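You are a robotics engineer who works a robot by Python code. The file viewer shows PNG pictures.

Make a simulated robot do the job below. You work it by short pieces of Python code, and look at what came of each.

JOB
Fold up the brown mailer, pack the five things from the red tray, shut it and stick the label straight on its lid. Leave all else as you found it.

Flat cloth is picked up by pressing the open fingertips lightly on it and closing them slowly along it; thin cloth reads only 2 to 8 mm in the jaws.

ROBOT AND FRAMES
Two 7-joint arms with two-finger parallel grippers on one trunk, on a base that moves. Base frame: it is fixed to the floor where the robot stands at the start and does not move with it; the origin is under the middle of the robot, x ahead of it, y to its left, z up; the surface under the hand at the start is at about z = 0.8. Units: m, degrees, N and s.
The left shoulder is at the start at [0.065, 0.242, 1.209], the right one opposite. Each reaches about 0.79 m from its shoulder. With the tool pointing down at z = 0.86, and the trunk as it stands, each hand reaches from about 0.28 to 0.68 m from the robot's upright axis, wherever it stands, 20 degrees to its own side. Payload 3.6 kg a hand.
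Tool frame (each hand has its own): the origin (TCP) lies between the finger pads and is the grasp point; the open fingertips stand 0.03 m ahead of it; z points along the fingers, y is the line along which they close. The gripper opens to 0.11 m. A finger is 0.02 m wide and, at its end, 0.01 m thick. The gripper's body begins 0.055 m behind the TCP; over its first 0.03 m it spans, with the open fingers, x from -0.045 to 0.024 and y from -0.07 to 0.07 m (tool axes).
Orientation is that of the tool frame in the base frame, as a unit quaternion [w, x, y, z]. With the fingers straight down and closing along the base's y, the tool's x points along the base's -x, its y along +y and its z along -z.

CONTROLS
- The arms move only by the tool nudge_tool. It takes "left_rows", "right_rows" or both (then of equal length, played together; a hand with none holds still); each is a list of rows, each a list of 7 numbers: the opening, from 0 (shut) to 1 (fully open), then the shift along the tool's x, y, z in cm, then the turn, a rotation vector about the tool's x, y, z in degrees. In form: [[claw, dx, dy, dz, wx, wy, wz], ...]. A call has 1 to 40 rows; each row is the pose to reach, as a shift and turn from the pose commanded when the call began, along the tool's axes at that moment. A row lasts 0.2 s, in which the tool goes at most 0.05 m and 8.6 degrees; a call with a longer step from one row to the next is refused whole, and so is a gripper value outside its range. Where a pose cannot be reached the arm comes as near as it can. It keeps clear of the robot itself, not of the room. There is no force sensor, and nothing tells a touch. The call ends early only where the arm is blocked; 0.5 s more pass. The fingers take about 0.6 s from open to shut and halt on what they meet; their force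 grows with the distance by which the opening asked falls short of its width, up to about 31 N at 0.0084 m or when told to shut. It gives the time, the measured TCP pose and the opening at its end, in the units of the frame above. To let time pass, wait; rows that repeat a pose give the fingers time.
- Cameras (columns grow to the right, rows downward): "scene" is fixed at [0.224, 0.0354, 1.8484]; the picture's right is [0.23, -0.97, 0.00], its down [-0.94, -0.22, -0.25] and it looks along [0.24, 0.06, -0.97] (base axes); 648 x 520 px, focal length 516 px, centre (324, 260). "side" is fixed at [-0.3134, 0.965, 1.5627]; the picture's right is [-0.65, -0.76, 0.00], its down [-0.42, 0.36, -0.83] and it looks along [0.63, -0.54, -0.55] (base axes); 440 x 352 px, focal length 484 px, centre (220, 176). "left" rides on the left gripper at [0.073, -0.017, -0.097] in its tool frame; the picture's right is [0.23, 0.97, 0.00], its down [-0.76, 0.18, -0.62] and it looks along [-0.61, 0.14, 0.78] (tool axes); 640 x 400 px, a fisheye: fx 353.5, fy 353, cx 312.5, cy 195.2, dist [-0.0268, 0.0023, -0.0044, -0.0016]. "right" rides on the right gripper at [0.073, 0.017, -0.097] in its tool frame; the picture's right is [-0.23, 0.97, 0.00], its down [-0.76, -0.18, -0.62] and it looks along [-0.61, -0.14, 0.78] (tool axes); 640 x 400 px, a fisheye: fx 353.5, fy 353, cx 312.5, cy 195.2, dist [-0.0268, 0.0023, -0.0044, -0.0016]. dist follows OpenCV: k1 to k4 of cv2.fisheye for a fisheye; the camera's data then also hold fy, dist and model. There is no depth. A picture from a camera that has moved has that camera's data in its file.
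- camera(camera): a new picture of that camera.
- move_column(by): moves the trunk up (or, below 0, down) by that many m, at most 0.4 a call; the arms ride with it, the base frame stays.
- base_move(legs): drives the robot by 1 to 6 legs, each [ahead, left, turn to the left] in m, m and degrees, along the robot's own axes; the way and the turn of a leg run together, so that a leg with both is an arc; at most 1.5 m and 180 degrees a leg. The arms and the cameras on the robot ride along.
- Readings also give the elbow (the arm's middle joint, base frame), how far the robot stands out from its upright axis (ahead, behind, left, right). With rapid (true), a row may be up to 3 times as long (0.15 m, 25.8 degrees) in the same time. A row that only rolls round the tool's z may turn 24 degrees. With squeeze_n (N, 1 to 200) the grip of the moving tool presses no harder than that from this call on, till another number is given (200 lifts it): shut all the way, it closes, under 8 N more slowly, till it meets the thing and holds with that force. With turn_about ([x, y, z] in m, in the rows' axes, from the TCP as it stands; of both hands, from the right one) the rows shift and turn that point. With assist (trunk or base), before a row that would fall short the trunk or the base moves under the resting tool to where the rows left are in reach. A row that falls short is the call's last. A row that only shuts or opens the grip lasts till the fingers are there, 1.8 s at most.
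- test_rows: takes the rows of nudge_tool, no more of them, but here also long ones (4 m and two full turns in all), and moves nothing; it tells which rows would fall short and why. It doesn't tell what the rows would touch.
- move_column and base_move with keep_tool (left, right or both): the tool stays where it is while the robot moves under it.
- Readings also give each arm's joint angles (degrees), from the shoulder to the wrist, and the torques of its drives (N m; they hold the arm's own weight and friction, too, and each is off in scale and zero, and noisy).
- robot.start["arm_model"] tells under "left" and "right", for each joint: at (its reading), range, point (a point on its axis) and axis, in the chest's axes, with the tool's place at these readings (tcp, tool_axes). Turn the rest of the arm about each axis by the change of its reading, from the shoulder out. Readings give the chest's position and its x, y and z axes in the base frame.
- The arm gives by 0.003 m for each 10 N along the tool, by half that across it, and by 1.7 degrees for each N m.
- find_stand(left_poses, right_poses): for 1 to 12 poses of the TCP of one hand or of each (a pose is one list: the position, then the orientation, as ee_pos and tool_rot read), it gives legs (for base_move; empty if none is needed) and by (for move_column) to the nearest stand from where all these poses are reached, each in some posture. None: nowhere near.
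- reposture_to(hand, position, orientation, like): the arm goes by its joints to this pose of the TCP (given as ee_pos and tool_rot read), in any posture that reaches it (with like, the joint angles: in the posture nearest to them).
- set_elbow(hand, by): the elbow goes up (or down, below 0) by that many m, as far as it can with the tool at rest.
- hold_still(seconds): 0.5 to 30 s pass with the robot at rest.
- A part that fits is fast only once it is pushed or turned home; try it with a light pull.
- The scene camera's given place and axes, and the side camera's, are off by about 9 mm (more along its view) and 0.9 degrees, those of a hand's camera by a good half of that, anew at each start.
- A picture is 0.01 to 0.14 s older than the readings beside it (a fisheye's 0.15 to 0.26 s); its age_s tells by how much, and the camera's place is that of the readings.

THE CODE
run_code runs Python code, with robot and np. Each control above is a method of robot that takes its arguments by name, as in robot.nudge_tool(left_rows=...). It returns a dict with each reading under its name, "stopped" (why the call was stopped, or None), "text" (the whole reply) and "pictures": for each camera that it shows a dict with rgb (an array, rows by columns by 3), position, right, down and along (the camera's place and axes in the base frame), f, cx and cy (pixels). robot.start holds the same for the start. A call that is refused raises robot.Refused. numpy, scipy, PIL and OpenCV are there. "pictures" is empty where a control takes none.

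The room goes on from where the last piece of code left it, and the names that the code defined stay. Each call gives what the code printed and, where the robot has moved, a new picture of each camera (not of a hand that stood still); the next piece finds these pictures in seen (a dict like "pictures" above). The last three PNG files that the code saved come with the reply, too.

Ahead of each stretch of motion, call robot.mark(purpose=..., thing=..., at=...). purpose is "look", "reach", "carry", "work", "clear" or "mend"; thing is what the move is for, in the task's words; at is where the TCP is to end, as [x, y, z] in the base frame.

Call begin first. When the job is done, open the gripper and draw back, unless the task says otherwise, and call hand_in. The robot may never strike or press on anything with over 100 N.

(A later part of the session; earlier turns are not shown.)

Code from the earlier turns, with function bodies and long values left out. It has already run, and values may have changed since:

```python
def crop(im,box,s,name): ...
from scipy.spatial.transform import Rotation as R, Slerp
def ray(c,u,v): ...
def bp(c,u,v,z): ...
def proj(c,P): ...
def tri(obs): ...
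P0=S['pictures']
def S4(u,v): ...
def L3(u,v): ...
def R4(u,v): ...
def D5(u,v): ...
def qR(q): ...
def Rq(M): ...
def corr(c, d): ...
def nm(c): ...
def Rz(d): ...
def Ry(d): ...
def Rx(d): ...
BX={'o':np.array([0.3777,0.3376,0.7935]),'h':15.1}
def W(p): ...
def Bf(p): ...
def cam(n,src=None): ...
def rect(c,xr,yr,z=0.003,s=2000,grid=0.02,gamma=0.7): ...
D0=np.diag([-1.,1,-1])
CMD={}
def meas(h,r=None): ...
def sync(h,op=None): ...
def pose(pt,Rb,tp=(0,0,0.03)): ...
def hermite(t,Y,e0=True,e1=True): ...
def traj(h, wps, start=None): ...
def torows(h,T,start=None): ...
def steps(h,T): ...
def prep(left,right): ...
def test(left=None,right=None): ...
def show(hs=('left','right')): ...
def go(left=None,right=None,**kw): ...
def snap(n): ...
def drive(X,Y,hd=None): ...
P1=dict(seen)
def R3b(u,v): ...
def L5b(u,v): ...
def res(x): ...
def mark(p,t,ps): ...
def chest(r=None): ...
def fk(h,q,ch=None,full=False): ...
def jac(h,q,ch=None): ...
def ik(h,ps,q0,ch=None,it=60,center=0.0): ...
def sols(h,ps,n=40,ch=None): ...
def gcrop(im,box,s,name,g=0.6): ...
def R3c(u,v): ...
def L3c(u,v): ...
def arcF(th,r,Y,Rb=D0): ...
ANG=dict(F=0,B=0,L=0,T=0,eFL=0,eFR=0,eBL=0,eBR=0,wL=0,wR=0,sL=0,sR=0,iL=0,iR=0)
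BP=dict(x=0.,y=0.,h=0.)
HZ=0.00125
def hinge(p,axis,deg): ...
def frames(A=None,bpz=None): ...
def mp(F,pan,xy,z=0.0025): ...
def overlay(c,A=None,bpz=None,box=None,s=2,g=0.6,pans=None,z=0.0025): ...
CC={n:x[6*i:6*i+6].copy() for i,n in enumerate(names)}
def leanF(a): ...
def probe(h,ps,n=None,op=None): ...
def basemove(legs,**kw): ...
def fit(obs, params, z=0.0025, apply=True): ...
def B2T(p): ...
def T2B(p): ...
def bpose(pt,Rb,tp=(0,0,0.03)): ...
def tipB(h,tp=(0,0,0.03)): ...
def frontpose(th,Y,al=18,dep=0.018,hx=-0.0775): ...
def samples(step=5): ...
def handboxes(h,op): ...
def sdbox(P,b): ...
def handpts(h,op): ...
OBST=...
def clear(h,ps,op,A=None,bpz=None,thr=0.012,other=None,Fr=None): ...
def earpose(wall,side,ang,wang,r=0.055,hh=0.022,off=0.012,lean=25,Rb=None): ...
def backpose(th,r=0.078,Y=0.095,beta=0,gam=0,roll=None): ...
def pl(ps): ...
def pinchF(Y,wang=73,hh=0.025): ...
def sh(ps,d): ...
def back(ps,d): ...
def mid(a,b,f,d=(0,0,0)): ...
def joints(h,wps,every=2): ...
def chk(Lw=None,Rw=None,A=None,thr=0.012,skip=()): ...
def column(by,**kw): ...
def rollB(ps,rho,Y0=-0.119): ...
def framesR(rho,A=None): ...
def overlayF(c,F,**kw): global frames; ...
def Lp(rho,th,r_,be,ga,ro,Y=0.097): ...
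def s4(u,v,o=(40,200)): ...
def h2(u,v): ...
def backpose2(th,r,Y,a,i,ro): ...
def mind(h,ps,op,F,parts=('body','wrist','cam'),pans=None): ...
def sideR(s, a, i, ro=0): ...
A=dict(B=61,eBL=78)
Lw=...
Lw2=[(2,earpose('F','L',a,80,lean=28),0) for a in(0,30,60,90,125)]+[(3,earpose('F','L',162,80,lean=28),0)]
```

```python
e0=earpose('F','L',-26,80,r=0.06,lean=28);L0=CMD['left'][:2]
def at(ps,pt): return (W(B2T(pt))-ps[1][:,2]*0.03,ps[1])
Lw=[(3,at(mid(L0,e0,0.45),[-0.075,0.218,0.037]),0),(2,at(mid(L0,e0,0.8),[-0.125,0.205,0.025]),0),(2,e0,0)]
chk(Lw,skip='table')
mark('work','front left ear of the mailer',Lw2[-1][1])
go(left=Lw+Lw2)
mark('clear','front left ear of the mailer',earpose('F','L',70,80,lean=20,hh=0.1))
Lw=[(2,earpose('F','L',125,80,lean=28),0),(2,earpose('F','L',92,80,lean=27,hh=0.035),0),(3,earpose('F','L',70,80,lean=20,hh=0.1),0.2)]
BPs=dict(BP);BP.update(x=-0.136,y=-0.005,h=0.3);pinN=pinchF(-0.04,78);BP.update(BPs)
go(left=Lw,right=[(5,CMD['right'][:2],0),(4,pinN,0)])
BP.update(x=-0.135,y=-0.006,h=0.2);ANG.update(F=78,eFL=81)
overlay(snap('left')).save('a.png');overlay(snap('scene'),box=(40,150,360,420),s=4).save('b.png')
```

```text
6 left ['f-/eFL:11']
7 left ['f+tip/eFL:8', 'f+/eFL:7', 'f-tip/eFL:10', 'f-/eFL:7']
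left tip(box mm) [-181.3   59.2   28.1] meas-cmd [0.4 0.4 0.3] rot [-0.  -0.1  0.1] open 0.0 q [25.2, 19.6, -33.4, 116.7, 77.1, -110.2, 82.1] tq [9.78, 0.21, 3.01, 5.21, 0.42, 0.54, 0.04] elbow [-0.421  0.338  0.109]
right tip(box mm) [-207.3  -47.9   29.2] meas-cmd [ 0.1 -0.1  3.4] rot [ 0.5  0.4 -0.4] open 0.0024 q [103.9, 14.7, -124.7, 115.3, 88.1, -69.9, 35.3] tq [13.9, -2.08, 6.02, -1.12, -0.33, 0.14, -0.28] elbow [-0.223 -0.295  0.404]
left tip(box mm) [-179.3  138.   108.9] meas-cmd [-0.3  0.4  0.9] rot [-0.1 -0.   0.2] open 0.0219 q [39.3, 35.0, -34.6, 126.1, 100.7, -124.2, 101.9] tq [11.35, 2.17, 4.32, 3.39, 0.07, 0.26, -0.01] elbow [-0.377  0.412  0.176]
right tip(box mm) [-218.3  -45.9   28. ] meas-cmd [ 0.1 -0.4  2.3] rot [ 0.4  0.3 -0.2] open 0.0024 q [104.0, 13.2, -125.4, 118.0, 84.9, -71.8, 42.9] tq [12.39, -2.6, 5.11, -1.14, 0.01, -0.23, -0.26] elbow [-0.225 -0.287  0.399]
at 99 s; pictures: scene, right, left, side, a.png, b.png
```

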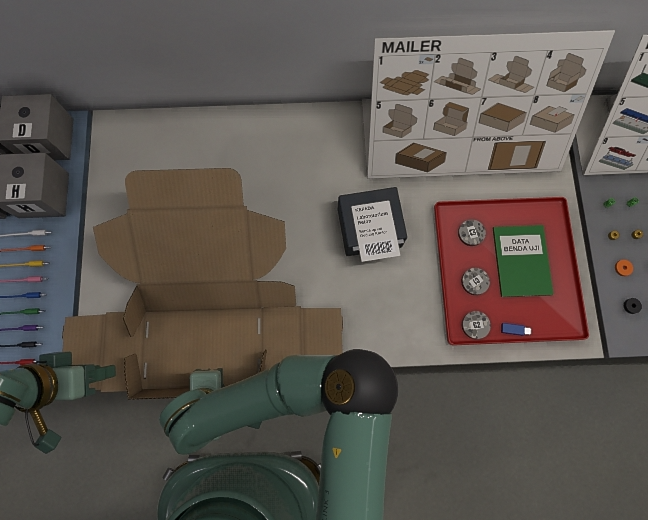

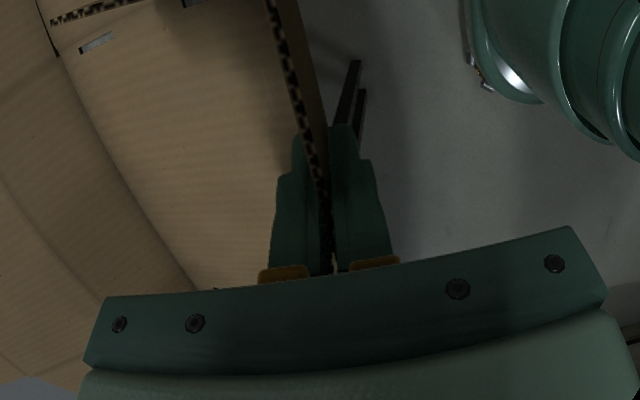

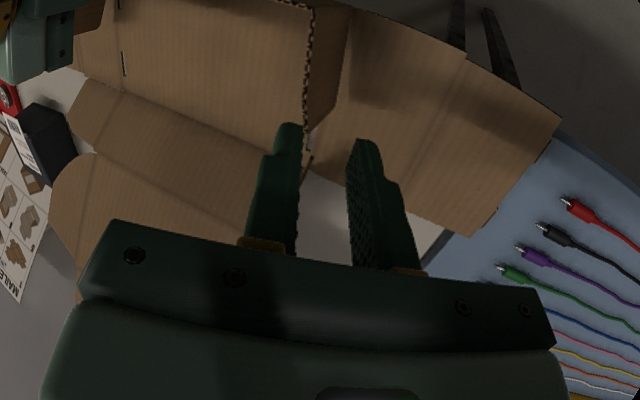

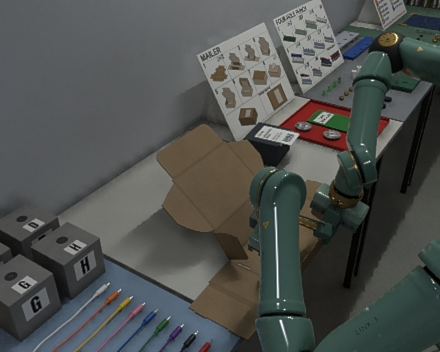

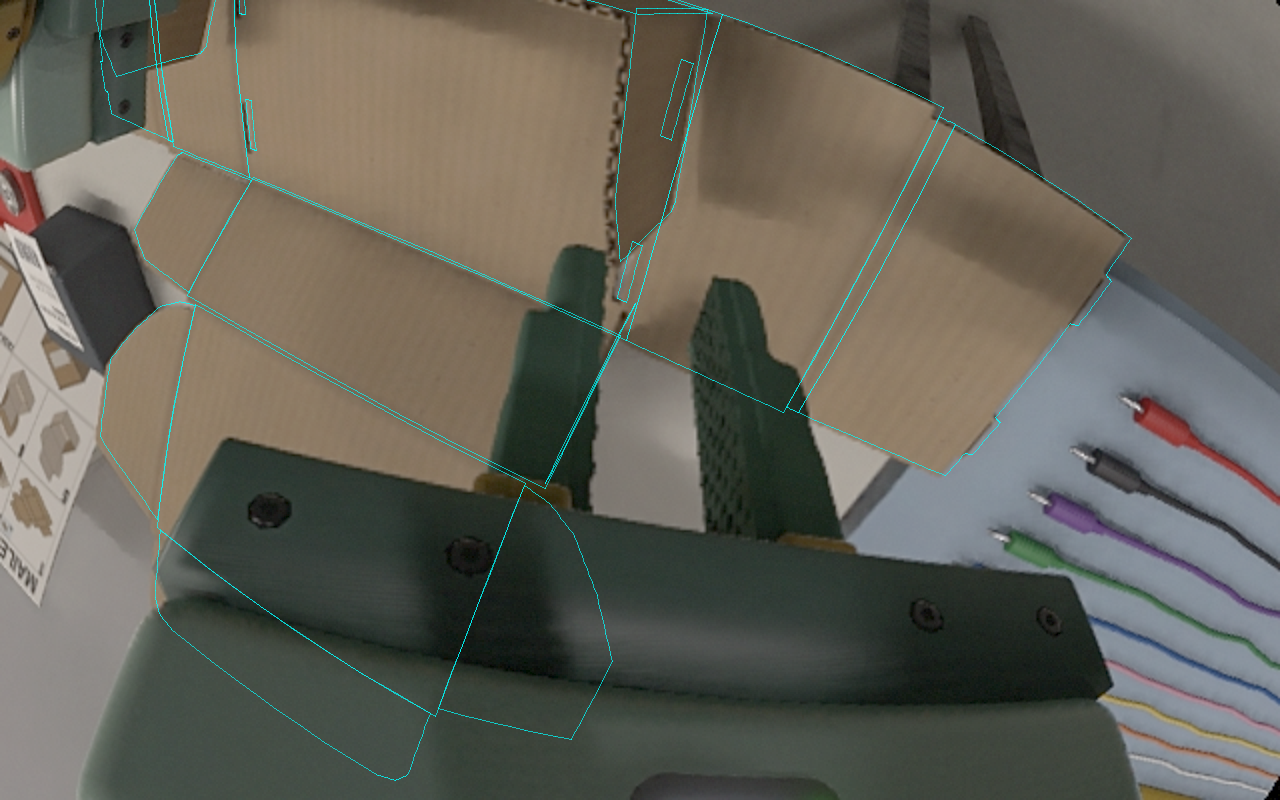

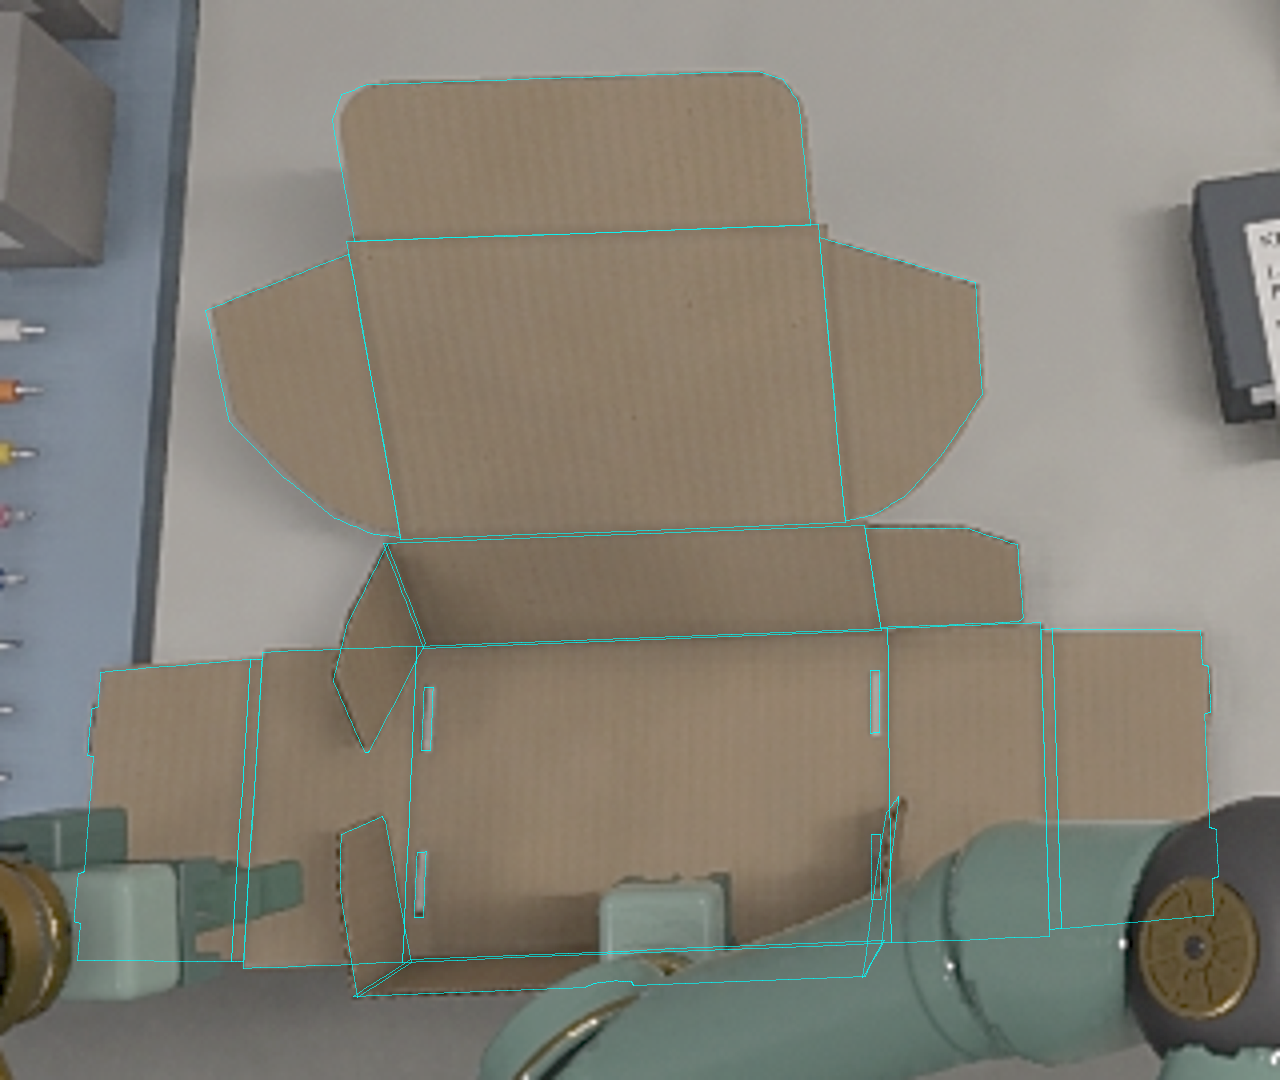

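```python
def C0(n,P=P0): return corr(P[n],CC[n])
def sc5(u,v): return (C0('scene',P1),325+u/5-.5,175+v/5-.5)
def sd6(u,v): return (C0('side'),140+u/6-.5,60+v/6-.5)
def r4(u,v): return (C0('right'),240+u/4-.5,v/4-.5)
LB={'lab FL':[sc5(183,436),sd6(899,514),r4(352,816)],'lab FR':[sc5(377,403),sd6(962,440),r4(100,951)],'lab BL':[sc5(131,157),sd6(687,462)],'lab BR':[sc5(323,127),sd6(744,393)],
'top BL':[sc5(68,103),sd6(624,478)],'top BR':[sc5(358,60),sd6(715,374)],'top FL':[sc5(112,360),sd6(832,515),r4(508,860)],'top FR':[sc5(411,313),r4(122,1045)],'bot FL':[sd6(818,637),r4(474,687)],'bot FR':[r4(143,867),(C0('right',P1),60+8/3,745/3)]}
LABP={}
for k,o in LB.items():
    P,e=tri(o);LABP[k]=Bf(P);print(k,Bf(P)*1000,e)
```

```text
lab FL [  14.7555 -325.407    73.0538] [array([-0.1, -1.1]), array([0.8, 0.2]), array([ 0.7, -0.4])]
lab FR [  21.4067 -399.8248   77.9272] [array([-0.3,  0.3]), array([-0.2,  0.2]), array([-0.9,  1. ])]
lab BL [ 126.7472 -310.6132   74.6925] [array([-0. , -0.2]), array([0.1, 0.1])]
lab BR [ 136.8629 -386.8407   76.8457] [array([-0.2, -0.6]), array([0.4, 0.2])]
top BL [ 150.5991 -287.3271   69.7695] [array([0.2, 0.6]), array([-0.4, -0.1])]
top BR [ 164.9117 -403.5649   73.2243] [array([ 0. , -0.1]), array([0., 0.])]
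top FL [  41.3486 -299.2927   77.2351] [array([0.1, 0.7]), array([-0.4, -0. ]), array([-0.3,  0.6])]
top FR [  59.1282 -417.3138   71.6993] [array([0. , 0.1]), array([0.1, 0.1])]
bot FL [  42.1753 -299.7581    6.6311] [array([0.3, 0.3]), array([0.4, 0.9])]
bot FR [  51.5633 -408.5535   17.2375] [array([1.6, 3.2]), array([-0.7, -2.4])]
at 99 s; pictures: none, as the robot has not moved
```

```python
OBST['dispenser']=([0.035,0.17],[-0.42,-0.285],[0,0.08]);OBST['label']=([0.01,0.05],[-0.405,-0.32],[0.07,0.08])
R0=CMD['right'][:2]
pre=bpose([0.108,-0.215,0.034],sideR(-1,-3,42));beh=bpose([0.106,-0.178,0.02],sideR(-1,0,40))
up=back(R0,0.075)
Rw=[(2,R0,0.3),(4,up,0.3),(6,at(mid(up,pre,0.35),[-0.06,-0.14,0.125]),0.1),(6,at(mid(up,pre,0.75),[0.05,-0.22,0.08]),0),(4,pre,0),(3,beh,0)]
holdL=bpose([0.0,0.02,-0.007],D0)
Lw=[(7,CMD['left'][:2],0.2),(8,bpose([-0.005,0.04,0.10],Rx(-6)@D0),0.8),(5,bpose([0.0,0.02,0.012],D0),0.8),(3,holdL,0.8)]
ANG['F']=75
chk(Lw,Rw,skip=('table',));test(Lw,Rw)
EB=[(15,0,40,0.057),(45,0,42,0.055),(75,-4,44,0.055),(105,-10,46,0.055),(135,-18,48,0.055),(166,-26,50,0.055)]
RP=[earpose('B','R',e,w,r=r_,hh=0.022,off=0.011,Rb=sideR(-1,a,i)) for (e,a,i,r_),w in zip(EB,(61,62,61,59,57,56))]
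for b,ps in zip(EB,RP): print(b,clear('right',ps,0,dict(eBR=b[0]),other=list(holdL)+[0.8]))
print(probe('right',[up,pre,beh]+RP))
```

```text
1 right ['f+tip/F:5', 'f+/F:4', 'f-tip/F:7', 'f-/F:9']
20 left ['f+tip/base:10', 'f-tip/base:10']
20 right ['label:5']
21 left ['f+tip/base:1', 'f-tip/base:1']
21 right ['label:0']
22 left ['f+tip/base:-4', 'f-tip/base:-6']
22 right ['label:-2']
23 left ['f+tip/base:-4', 'f-tip/base:-6']
23 right ['f+tip/eBR:6', 'label:-1']
24 left ['f+tip/base:-4', 'f-tip/base:-6']
24 right ['f+tip/eBR:-3', 'f+/eBR:10', 'f-tip/eBR:2', 'label:-2']
25 left ['f+tip/base:-4', 'f-tip/base:-6']
25 right ['f+tip/eBR:-5', 'f+/eBR:2', 'f-tip/eBR:-1', 'f-/eBR:12', 'label:-2']
left rows 25 max step [0.024 2.958]
right rows 25 max step [0.029 8.658]
every row is in reach
(15, 0, 40, 0.057) ['f+tip/eBR:-6', 'f+/eBR:-1', 'f-tip/eBR:-2', 'f-/eBR:10', 'table:15', 'label:14']
(45, 0, 42, 0.055) ['f+tip/eBR:-3', 'f+/eBR:5', 'f-tip/eBR:3']
(75, -4, 44, 0.055) ['f+tip/eBR:0', 'f-tip/eBR:7']
(105, -10, 46, 0.055) ['f+tip/eBR:3', 'f-tip/eBR:10']
(135, -18, 48, 0.055) ['f+tip/eBR:3', 'f-tip/eBR:6', 'hand:39']
(166, -26, 50, 0.055) ['f+tip/eBR:3', 'f-tip/eBR:3', 'hand:12']
every row is in reach
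at 99 s; pictures: scene, side
```

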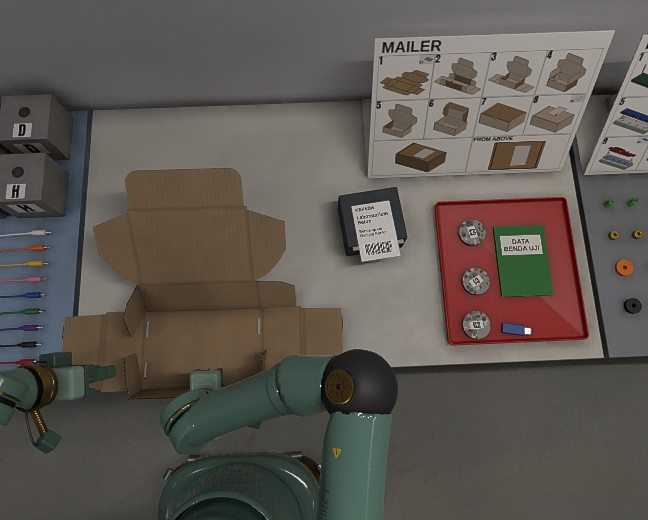

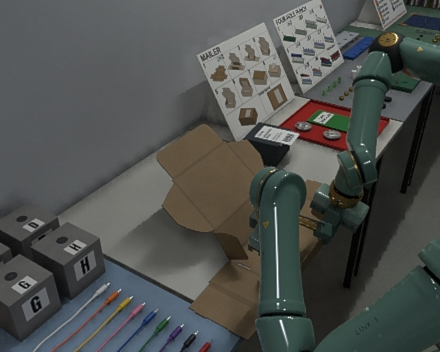

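```python
hb0=handboxes
def handboxes(h,op):
    B=hb0(h,op);B['body']=([-.027,.024],[-.066,.066],[-.125,-.055]);B['conn']=([-.05,-.024],[-.022,.022],[-.125,-.07]);return B
pre=bpose([0.122,-0.207,0.034],sideR(-1,-14,52));beh=bpose([0.12,-0.176,0.017],sideR(-1,-12,50))
Rw=[(2,R0,0.3),(4,up,0.3),(6,at(mid(up,pre,0.33),[-0.06,-0.14,0.125]),0.1),(7,at(mid(up,pre,0.75),[0.05,-0.215,0.08]),0),(4,pre,0),(3,beh,0)]
holdL=bpose([0.0,0.045,-0.007],D0)
Lw=[(7,CMD['left'][:2],0.2),(8,bpose([-0.005,0.05,0.10],Rx(-6)@D0),0.8),(5,bpose([0.0,0.045,0.012],D0),0.8),(3,holdL,0.8)]
EB=[(18,-8,47,0.06),(45,-5,46,0.056),(75,-6,46,0.055),(105,-10,46,0.055),(135,-18,47,0.055),(166,-26,48,0.055)]
RP=[earpose('B','R',e,w,r=r_,hh=0.022,off=0.011,Rb=sideR(-1,a,i)) for (e,a,i,r_),w in zip(EB,(58,61,61,59,57,56))]
chk(Lw,Rw,skip=('f+tip/base','f-tip/base'),thr=0.015)
for b,ps in zip(EB,RP): print(b,clear('right',ps,0,dict(eBR=b[0]),other=list(holdL)+[0.8]))
test(Lw,Rw+[(2,p,0) for p in RP])
```

```text
1 right ['f+tip/F:5', 'f+/F:4', 'f-tip/F:7', 'f-/F:9']
2 right ['f+tip/F:13', 'f+/F:12']
3 right ['f+tip/F:13', 'f+/F:12']
4 right ['f+tip/F:13']
20 left ['table:12']
21 left ['table:3']
22 left ['body/eFL:15', 'table:-4']
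22 right ['f+tip/eBR:15']
23 left ['body/eFL:14', 'table:-7']
23 right ['f+tip/eBR:12']
24 left ['body/eFL:14', 'table:-7']
24 right ['f+tip/eBR:7', 'f+/eBR:13', 'f-tip/eBR:14', 'dispenser:19', 'table:20']
25 left ['body/eFL:14', 'table:-7']
25 right ['f+tip/eBR:1', 'f+/eBR:0', 'f-tip/eBR:7', 'f-/eBR:10', 'dispenser:18', 'table:13']
26 left ['body/eFL:14', 'table:-7']
26 right ['f+tip/eBR:-0', 'f+/eBR:-5', 'f-tip/eBR:4', 'f-/eBR:4', 'table:11']
(18, -8, 47, 0.06) ['f+tip/eBR:-6', 'f+/eBR:-1', 'f-tip/eBR:-2', 'f-/eBR:10']
(45, -5, 46, 0.056) ['f+tip/eBR:-3', 'f+/eBR:3', 'f-tip/eBR:3']
(75, -6, 46, 0.055) ['f+tip/eBR:0', 'f-tip/eBR:6']
(105, -10, 46, 0.055) ['f+tip/eBR:3', 'f-tip/eBR:10']
(135, -18, 47, 0.055) ['f+tip/eBR:3', 'f-tip/eBR:6']
(166, -26, 48, 0.055) ['f+tip/eBR:3', 'f-tip/eBR:3']
left rows 38 max step [0.023 2.958]
right rows 38 max step [0.026 9.161]
every row is in reach
at 99 s; pictures: scene, side
```

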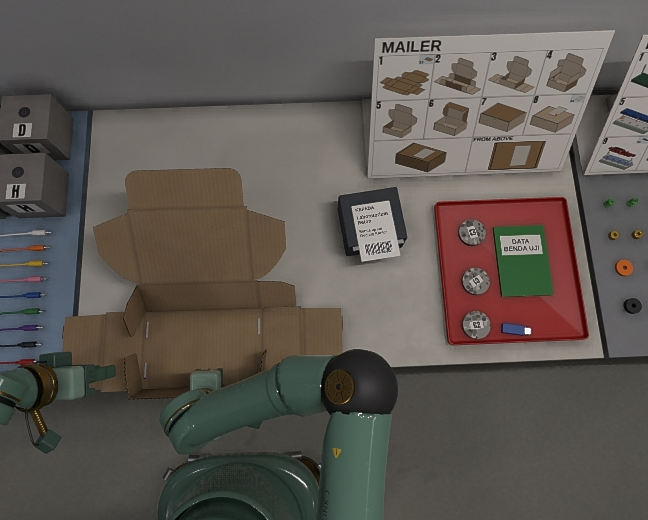

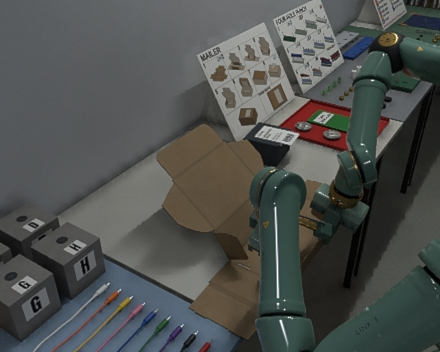

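```python
prep0=prep
def prep(left,right):
    T,n=prep0(left,right)
    Ls={h:[CMD[h]]+T[h] for h in T}
    c=np.ones(n)
    for h,L in Ls.items():
        for i in range(n): c[i]=max(c[i],np.linalg.norm(L[i][0]-L[i+1][0])/0.046,np.degrees(R.from_matrix(L[i][1].T@L[i+1][1]).magnitude())/8.1)
    if c.max()<=1.05: return T,n
    c=np.maximum(c,np.maximum(np.r_[c[1:],1],np.r_[1,c[:-1]])*0.95)
    t=np.r_[0,np.cumsum(c)];m=int(np.ceil(t[-1]));u=np.interp(np.linspace(0,t[-1],m+1)[1:],t,np.arange(n+1))
    for h,L in Ls.items():
        sl=Slerp(np.arange(n+1),R.from_matrix([a[1] for a in L]));P=np.array([a[0] for a in L]);Op=[a[2] for a in L]
        T[h]=[[np.array([np.interp(v,np.arange(n+1),P[:,k]) for k in range(3)]),sl(min(v,n)).as_matrix(),float(np.interp(v,np.arange(n+1),Op))] for v in u]
    return T,m
mark('reach','back right ear of the mailer, base held',beh)
go(Lw,Rw)
overlay(snap('right')).save('a.png');overlay(snap('left')).save('b.png')
```

```text
left tip(box mm) [-134.8   38.1    1.3] meas-cmd [ 0.4 -0.9  8.3] rot [-0.  -0.2 -0. ] open 0.0879 q [52.7, 9.0, -58.0, 86.1, 88.6, -129.5, 104.8] tq [6.5, -1.36, 0.84, 1.1, -0.01, 0.86, -0.07] elbow [-0.301  0.272  0.177]
right tip(box mm) [ -14.2 -185.4   19.9] meas-cmd [ 0.2 -3.8  2.9] rot [ 0.3  0.1 -0.2] open 0.0 q [80.1, 40.3, -98.2, 65.3, 143.2, -55.3, 28.7] tq [13.89, -5.46, 5.62, 1.86, 0.92, -0.02, -0.16] elbow [-0.288 -0.416  0.305]
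at 106 s; pictures: scene, right, left, side, a.png, b.png
```

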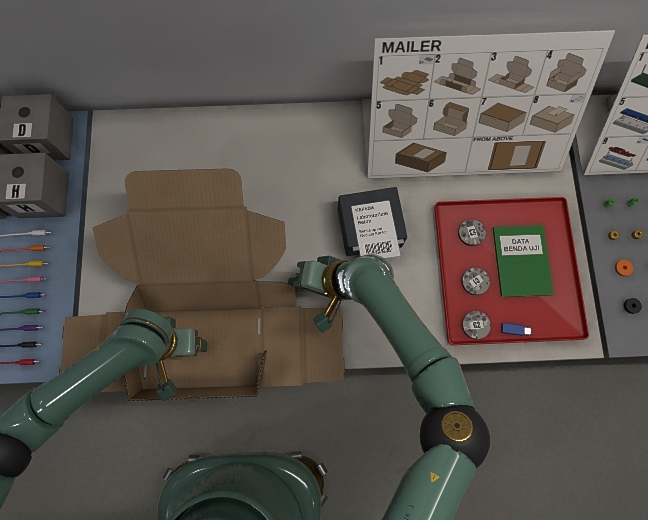

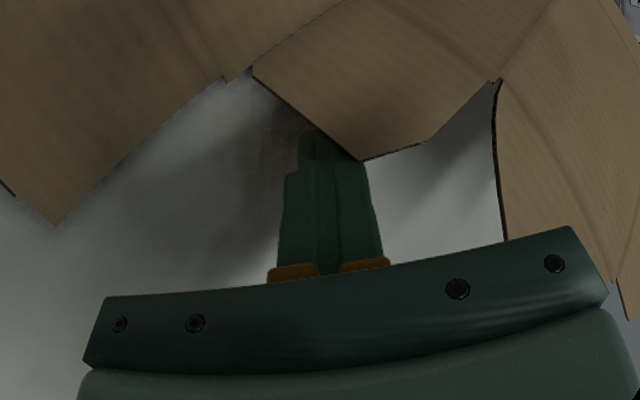

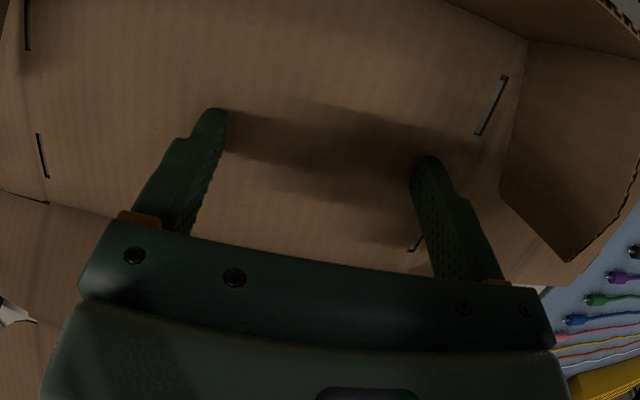

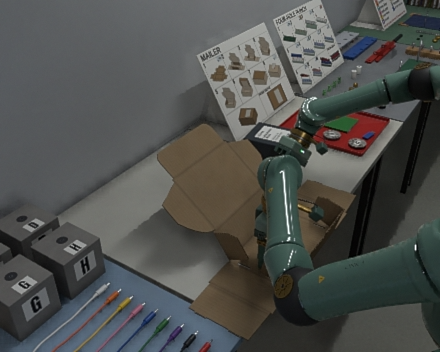

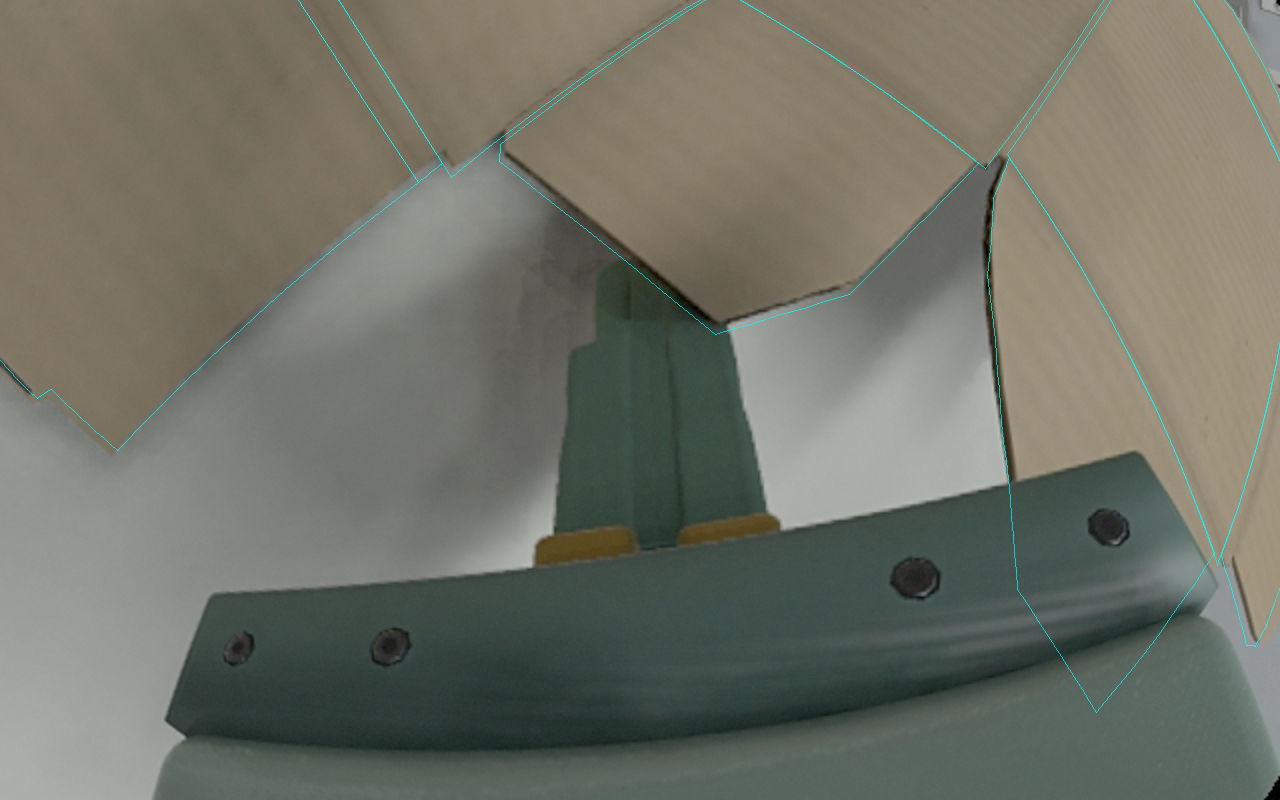

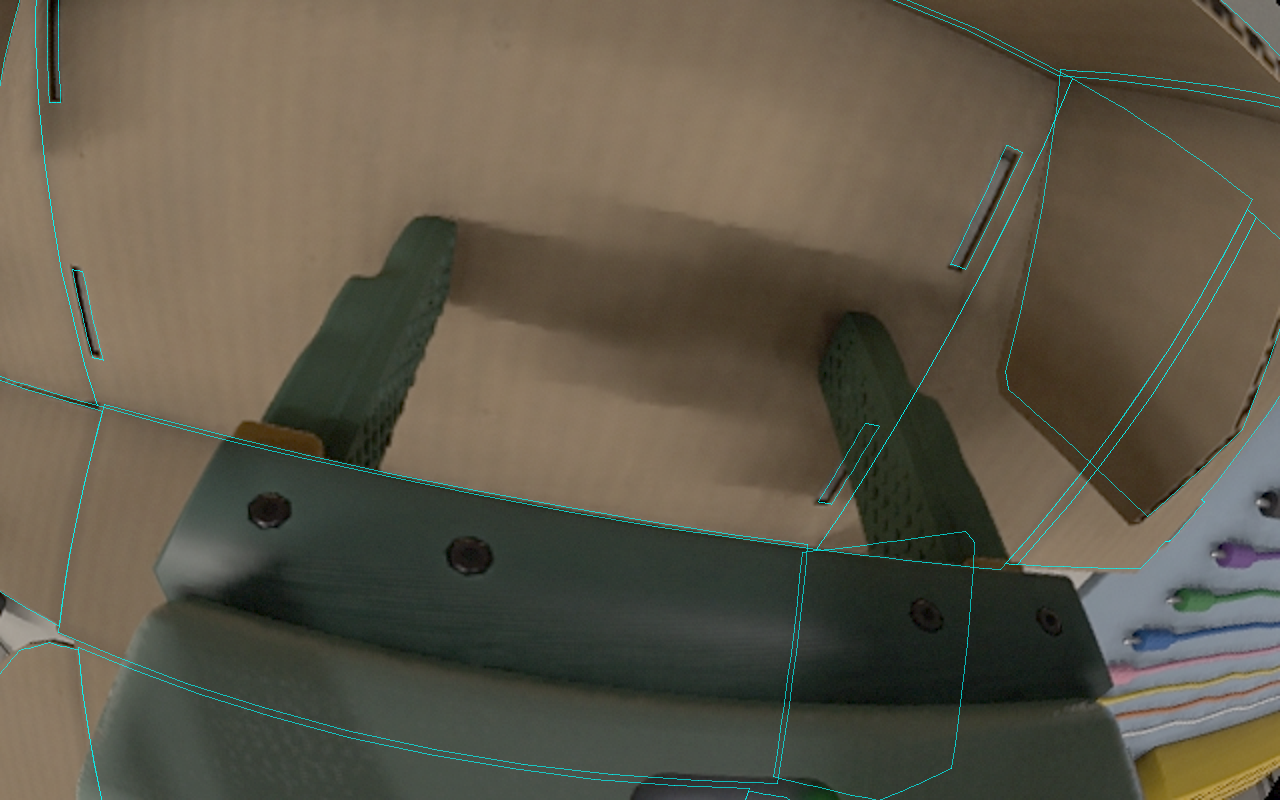

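```python
ANG['F']=77
CMD['right'][0]=CMD['right'][0]+Rz(BX['h'])@np.array([0,-0.0025,0.002])
mark('work','back right ear of the mailer',RP[-1])
go(right=[(2,p,0) for p in RP[:-1]]+[(3,RP[-1],0)])
overlay(snap('right'),A=dict(eBR=160,B=56)).save('a.png')
def pinchE(side,wang,ear=90,s_=0.048,hh=0.028,rel=18):
    # pinch a back ear from above; rel: tool leans this far from the ear's hinge toward the robot
    sg=1 if side=='L' else -1;w=np.radians(wang);up=np.array([np.cos(w),0,np.sin(w)]);inn=np.array([-np.sin(w),0,np.cos(w)]);lat=np.array([0,sg,0.])
    a=np.radians(ear);d=lat*np.cos(a)+inn*np.sin(a)
    p=np.array([0.0775,sg*0.1155,HZ])+up*hh+d*s_
    return bpose(p,Ry(90-wang)@Rz(sg*(ear-90))@Ry(-rel)@D0)
pe=pinchE('R',57,81);hov=back(pe,0.065)
Rw=[(2,earpose('B','R',135,57,hh=0.022,off=0.011,Rb=sideR(-1,-20,50)),0),(2,earpose('B','R',98,57,hh=0.028,off=0.011,Rb=sideR(-1,-14,54)),0),(3,earpose('B','R',66,57,hh=0.075,off=0.014,Rb=sideR(-1,-4,62)),0.1),(6,hov,0.33)]
chk(None,Rw,A=lambda i:dict(eBR=[150,135,118,98,85][i] if i<5 else 80));test(None,Rw+[(4,pe,0.33),(6,pinchE('R',90),0)])
print(clear('right',pe,0.33,dict(eBR=80),other=CMD['left']),clear('right',pinchE('R',90),0.02,dict(eBR=90,B=90),other=CMD['left']))
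```

```text
left tip(box mm) [-134.6   38.1    1.3] meas-cmd [ 0.6 -0.9  8.3] rot [ 0.1 -0.5  0.1] open 0.0879 q [52.8, 8.9, -58.0, 86.2, 88.6, -129.6, 105.0] tq [7.03, -0.12, 0.96, 0.82, -0.11, 0.19, 0.03] elbow [-0.301  0.272  0.177]
right tip(box mm) [-64.3 -68.8  32.3] meas-cmd [ 0.6  1.8 -0.6] rot [ 0.4 -0.1  0. ] open 0.0 q [95.2, 35.2, -123.0, 94.6, 95.0, -15.5, 85.3] tq [15.21, -1.96, 5.86, -2.07, -0.08, 0.52, -0.18] elbow [-0.267 -0.398  0.358]
1 right ['f+tip/eBR:-1', 'f-tip/eBR:1']
2 right ['f+tip/eBR:3', 'f-tip/eBR:7']
3 right ['f+tip/eBR:5', 'f-tip/eBR:11']
4 right ['f+tip/eBR:2', 'f-tip/eBR:9']
5 right ['f+tip/eBR:-0', 'f-tip/eBR:10']
6 right ['f+tip/eBR:5']
right rows 23 max step [0.025 8.274]
every row is in reach
[] ['f+tip/eBR:-0', 'f+/eBR:-0', 'f-tip/eBR:-0', 'f-/eBR:-0', 'hand:29']
at 109 s; pictures: scene, right, side, a.png
```

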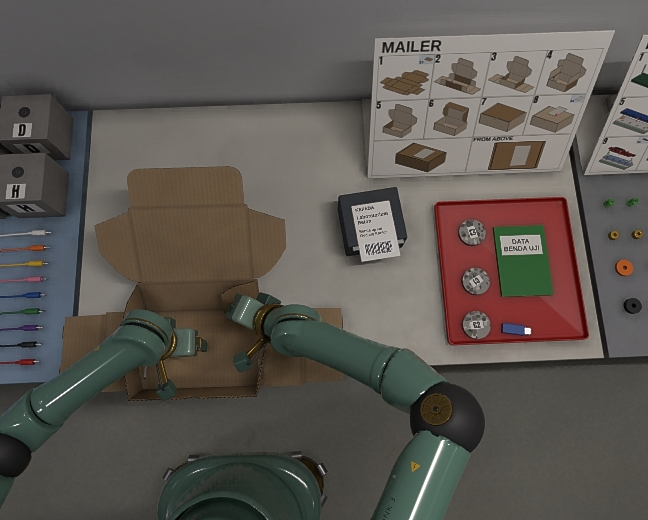

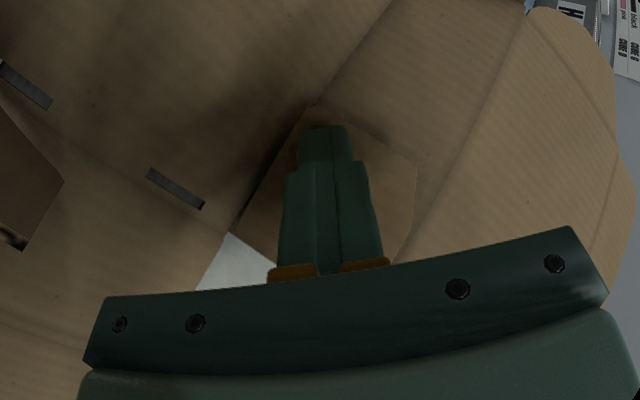

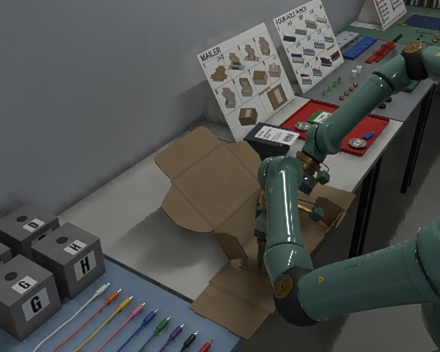

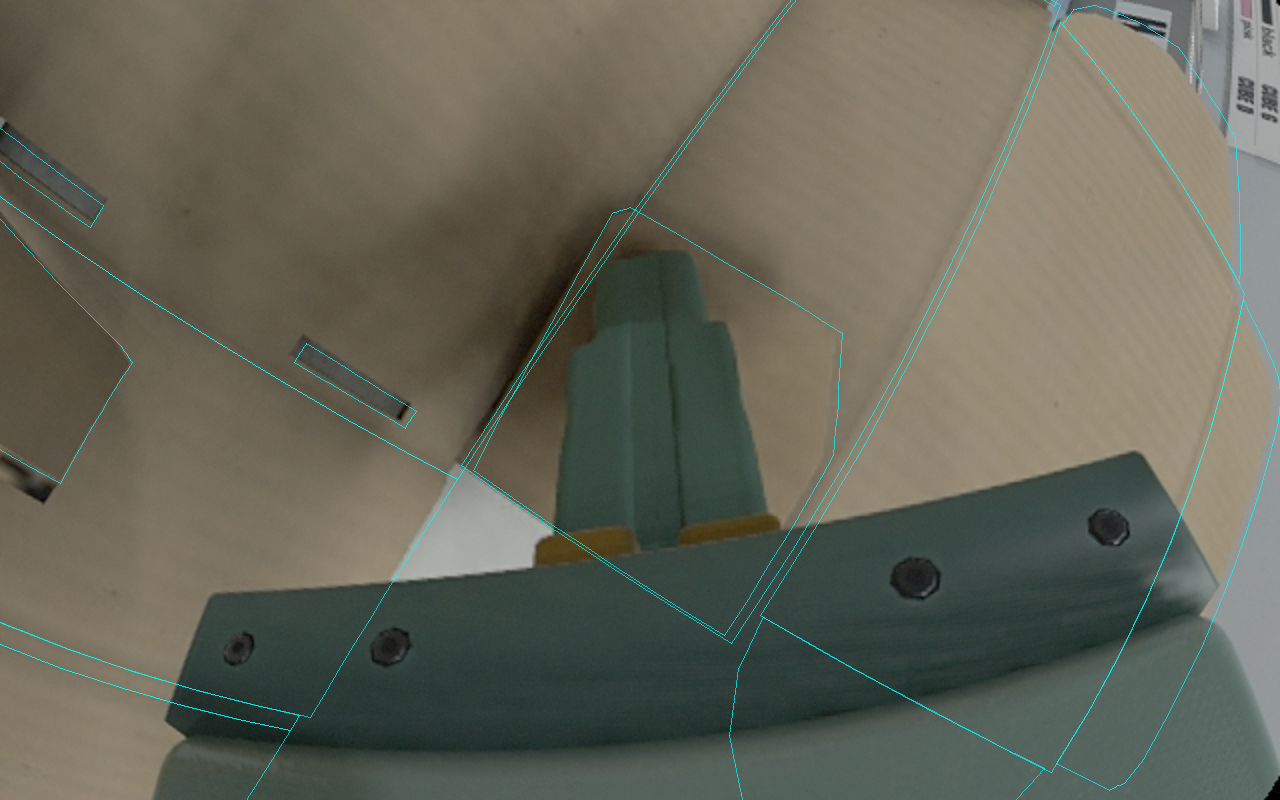

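```python
ANG['eBR']=81
mark('reach','back right ear of the mailer',pe)
go(right=Rw)
overlay(snap('right')).save('a.png');overlay(snap('scene'),box=(40,150,360,420),s=4).save('b.png')
```

```text
left tip(box mm) [-134.6   38.1    1.3] meas-cmd [ 0.6 -0.9  8.3] rot [ 0.1 -0.5  0.1] open 0.0879 q [52.6, 8.8, -58.0, 85.8, 88.1, -129.1, 104.4] tq [7.58, 0.03, 0.66, 0.85, -0.13, 0.18, 0.08] elbow [-0.305  0.271  0.182]
right tip(box mm) [ -63.2 -130.6  112.1] meas-cmd [ 1.3  1.3 -1.1] rot [ 0.3 -0.1 -0. ] open 0.0368 q [103.3, 18.1, -114.7, 64.4, 147.3, -97.3, 60.9] tq [18.87, -1.6, 5.11, -2.51, 0.0, 0.06, -0.14] elbow [-0.23  -0.309  0.406]
at 112 s; pictures: scene, right, side, a.png, b.png
```

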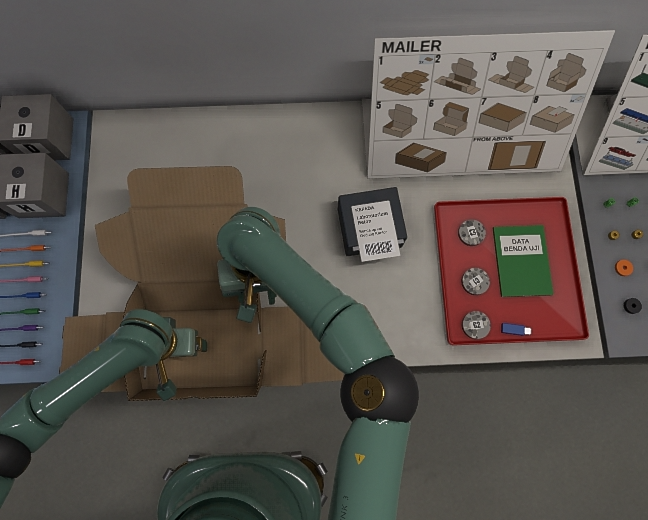

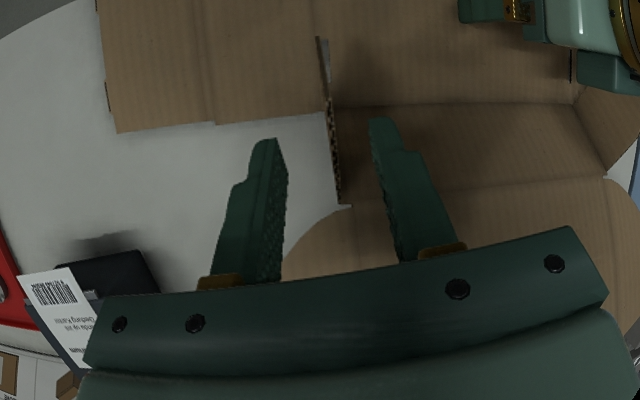

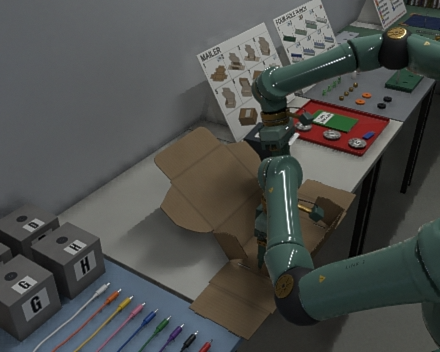

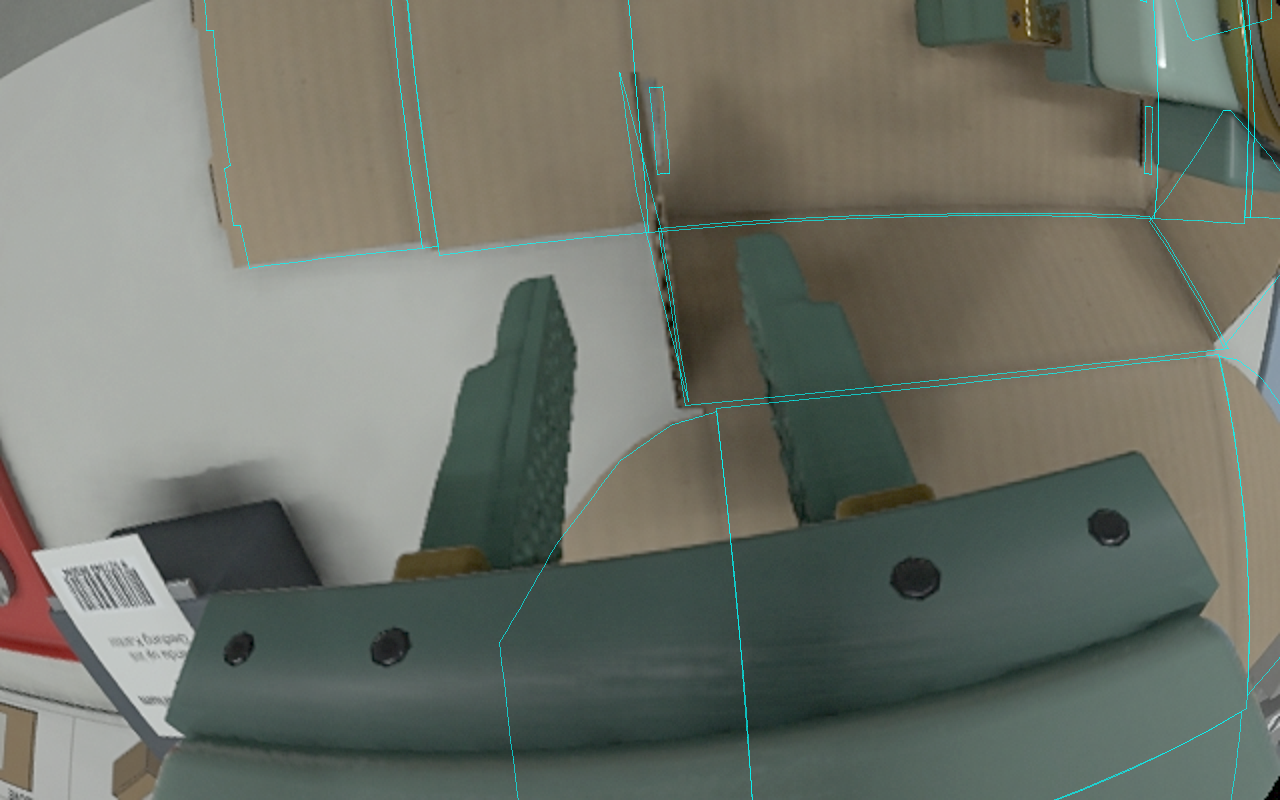

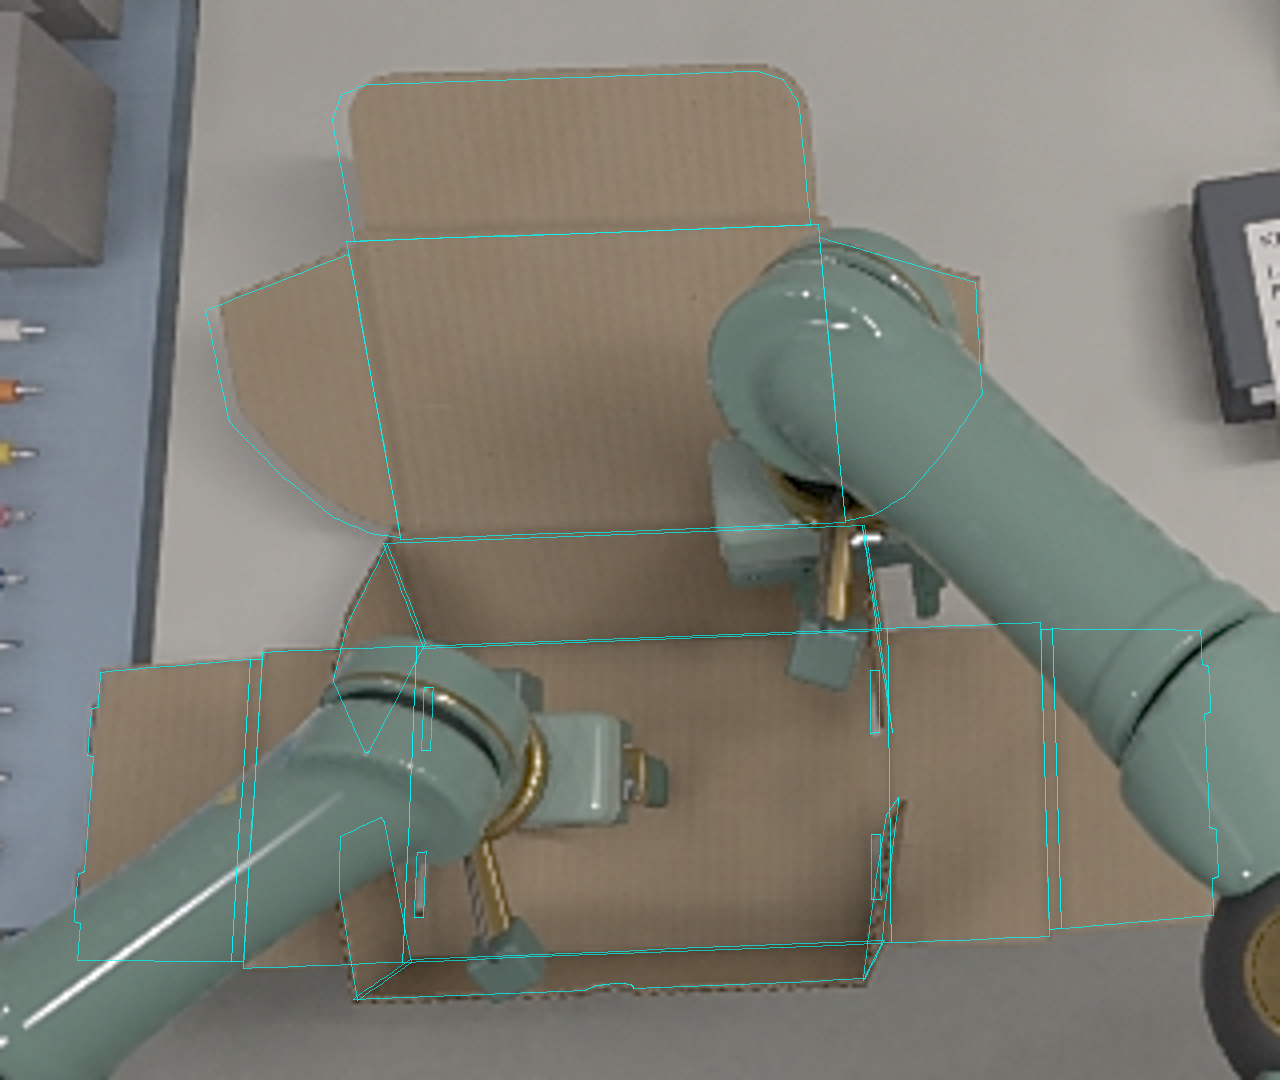

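```python
CMD['right'][0]=CMD['right'][0]+Rz(BX['h'])@np.array([0.001,0.001,-0.001])
BP['y']=-0.0068
pe=pinchE('R',56,84)
go(right=[(4,pe,0.28),(3,pe,0)])
holdR=sh(pinchE('R',91),[0,0,-0.005])
mark('work','back wall of the mailer, held upright',holdR)
go(right=[(3,pinchE('R',68,87),0),(3,pinchE('R',81,89),0),(3,pinchE('R',90),0),(2,holdR,0)])
ANG.update(B=90,eBR=90,L=-20)
overlay(snap('right')).save('a.png');overlay(snap('scene'),box=(40,150,360,420),s=4).save('b.png');overlay(snap('left')).save('c.png')
```

```text
left tip(box mm) [-134.6   38.     1.3] meas-cmd [ 0.6 -1.   8.3] rot [ 0.1 -0.5  0.1] open 0.0879 q [52.5, 8.8, -58.0, 85.8, 88.0, -129.0, 104.3] tq [7.21, -1.06, 0.7, 0.38, 0.13, 0.22, 0.09] elbow [-0.305  0.271  0.182]
right tip(box mm) [ -81.4 -125.5   50.1] meas-cmd [-0.4  1.7 -1.1] rot [ 0.1 -0.1 -0.2] open 0.0024 q [97.3, 16.8, -116.1, 64.4, 141.4, -91.3, 62.6] tq [17.58, -2.41, 5.53, -3.45, -0.05, 0.12, -0.28] elbow [-0.225 -0.301  0.373]
left tip(box mm) [-134.1   38.     1.3] meas-cmd [ 1.  -1.   8.3] rot [ 0.  -0.6  0.1] open 0.0879 q [52.9, 8.9, -58.0, 86.3, 88.7, -129.7, 105.3] tq [5.92, -0.29, 0.53, 1.23, 0.41, 0.17, -0.09] elbow [-0.301  0.27   0.175]
right tip(box mm) [-105.7 -120.4   27.3] meas-cmd [-0.1  1.8  3.9] rot [-0.2 -1.  -0.4] open 0.0023 q [103.6, 26.0, -126.3, 107.9, 77.4, -65.6, 113.8] tq [9.94, -3.5, 3.64, -0.66, 0.33, 0.69, -0.25] elbow [-0.24  -0.349  0.396]
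at 117 s; pictures: scene, right, side, a.png, b.png, c.png
```

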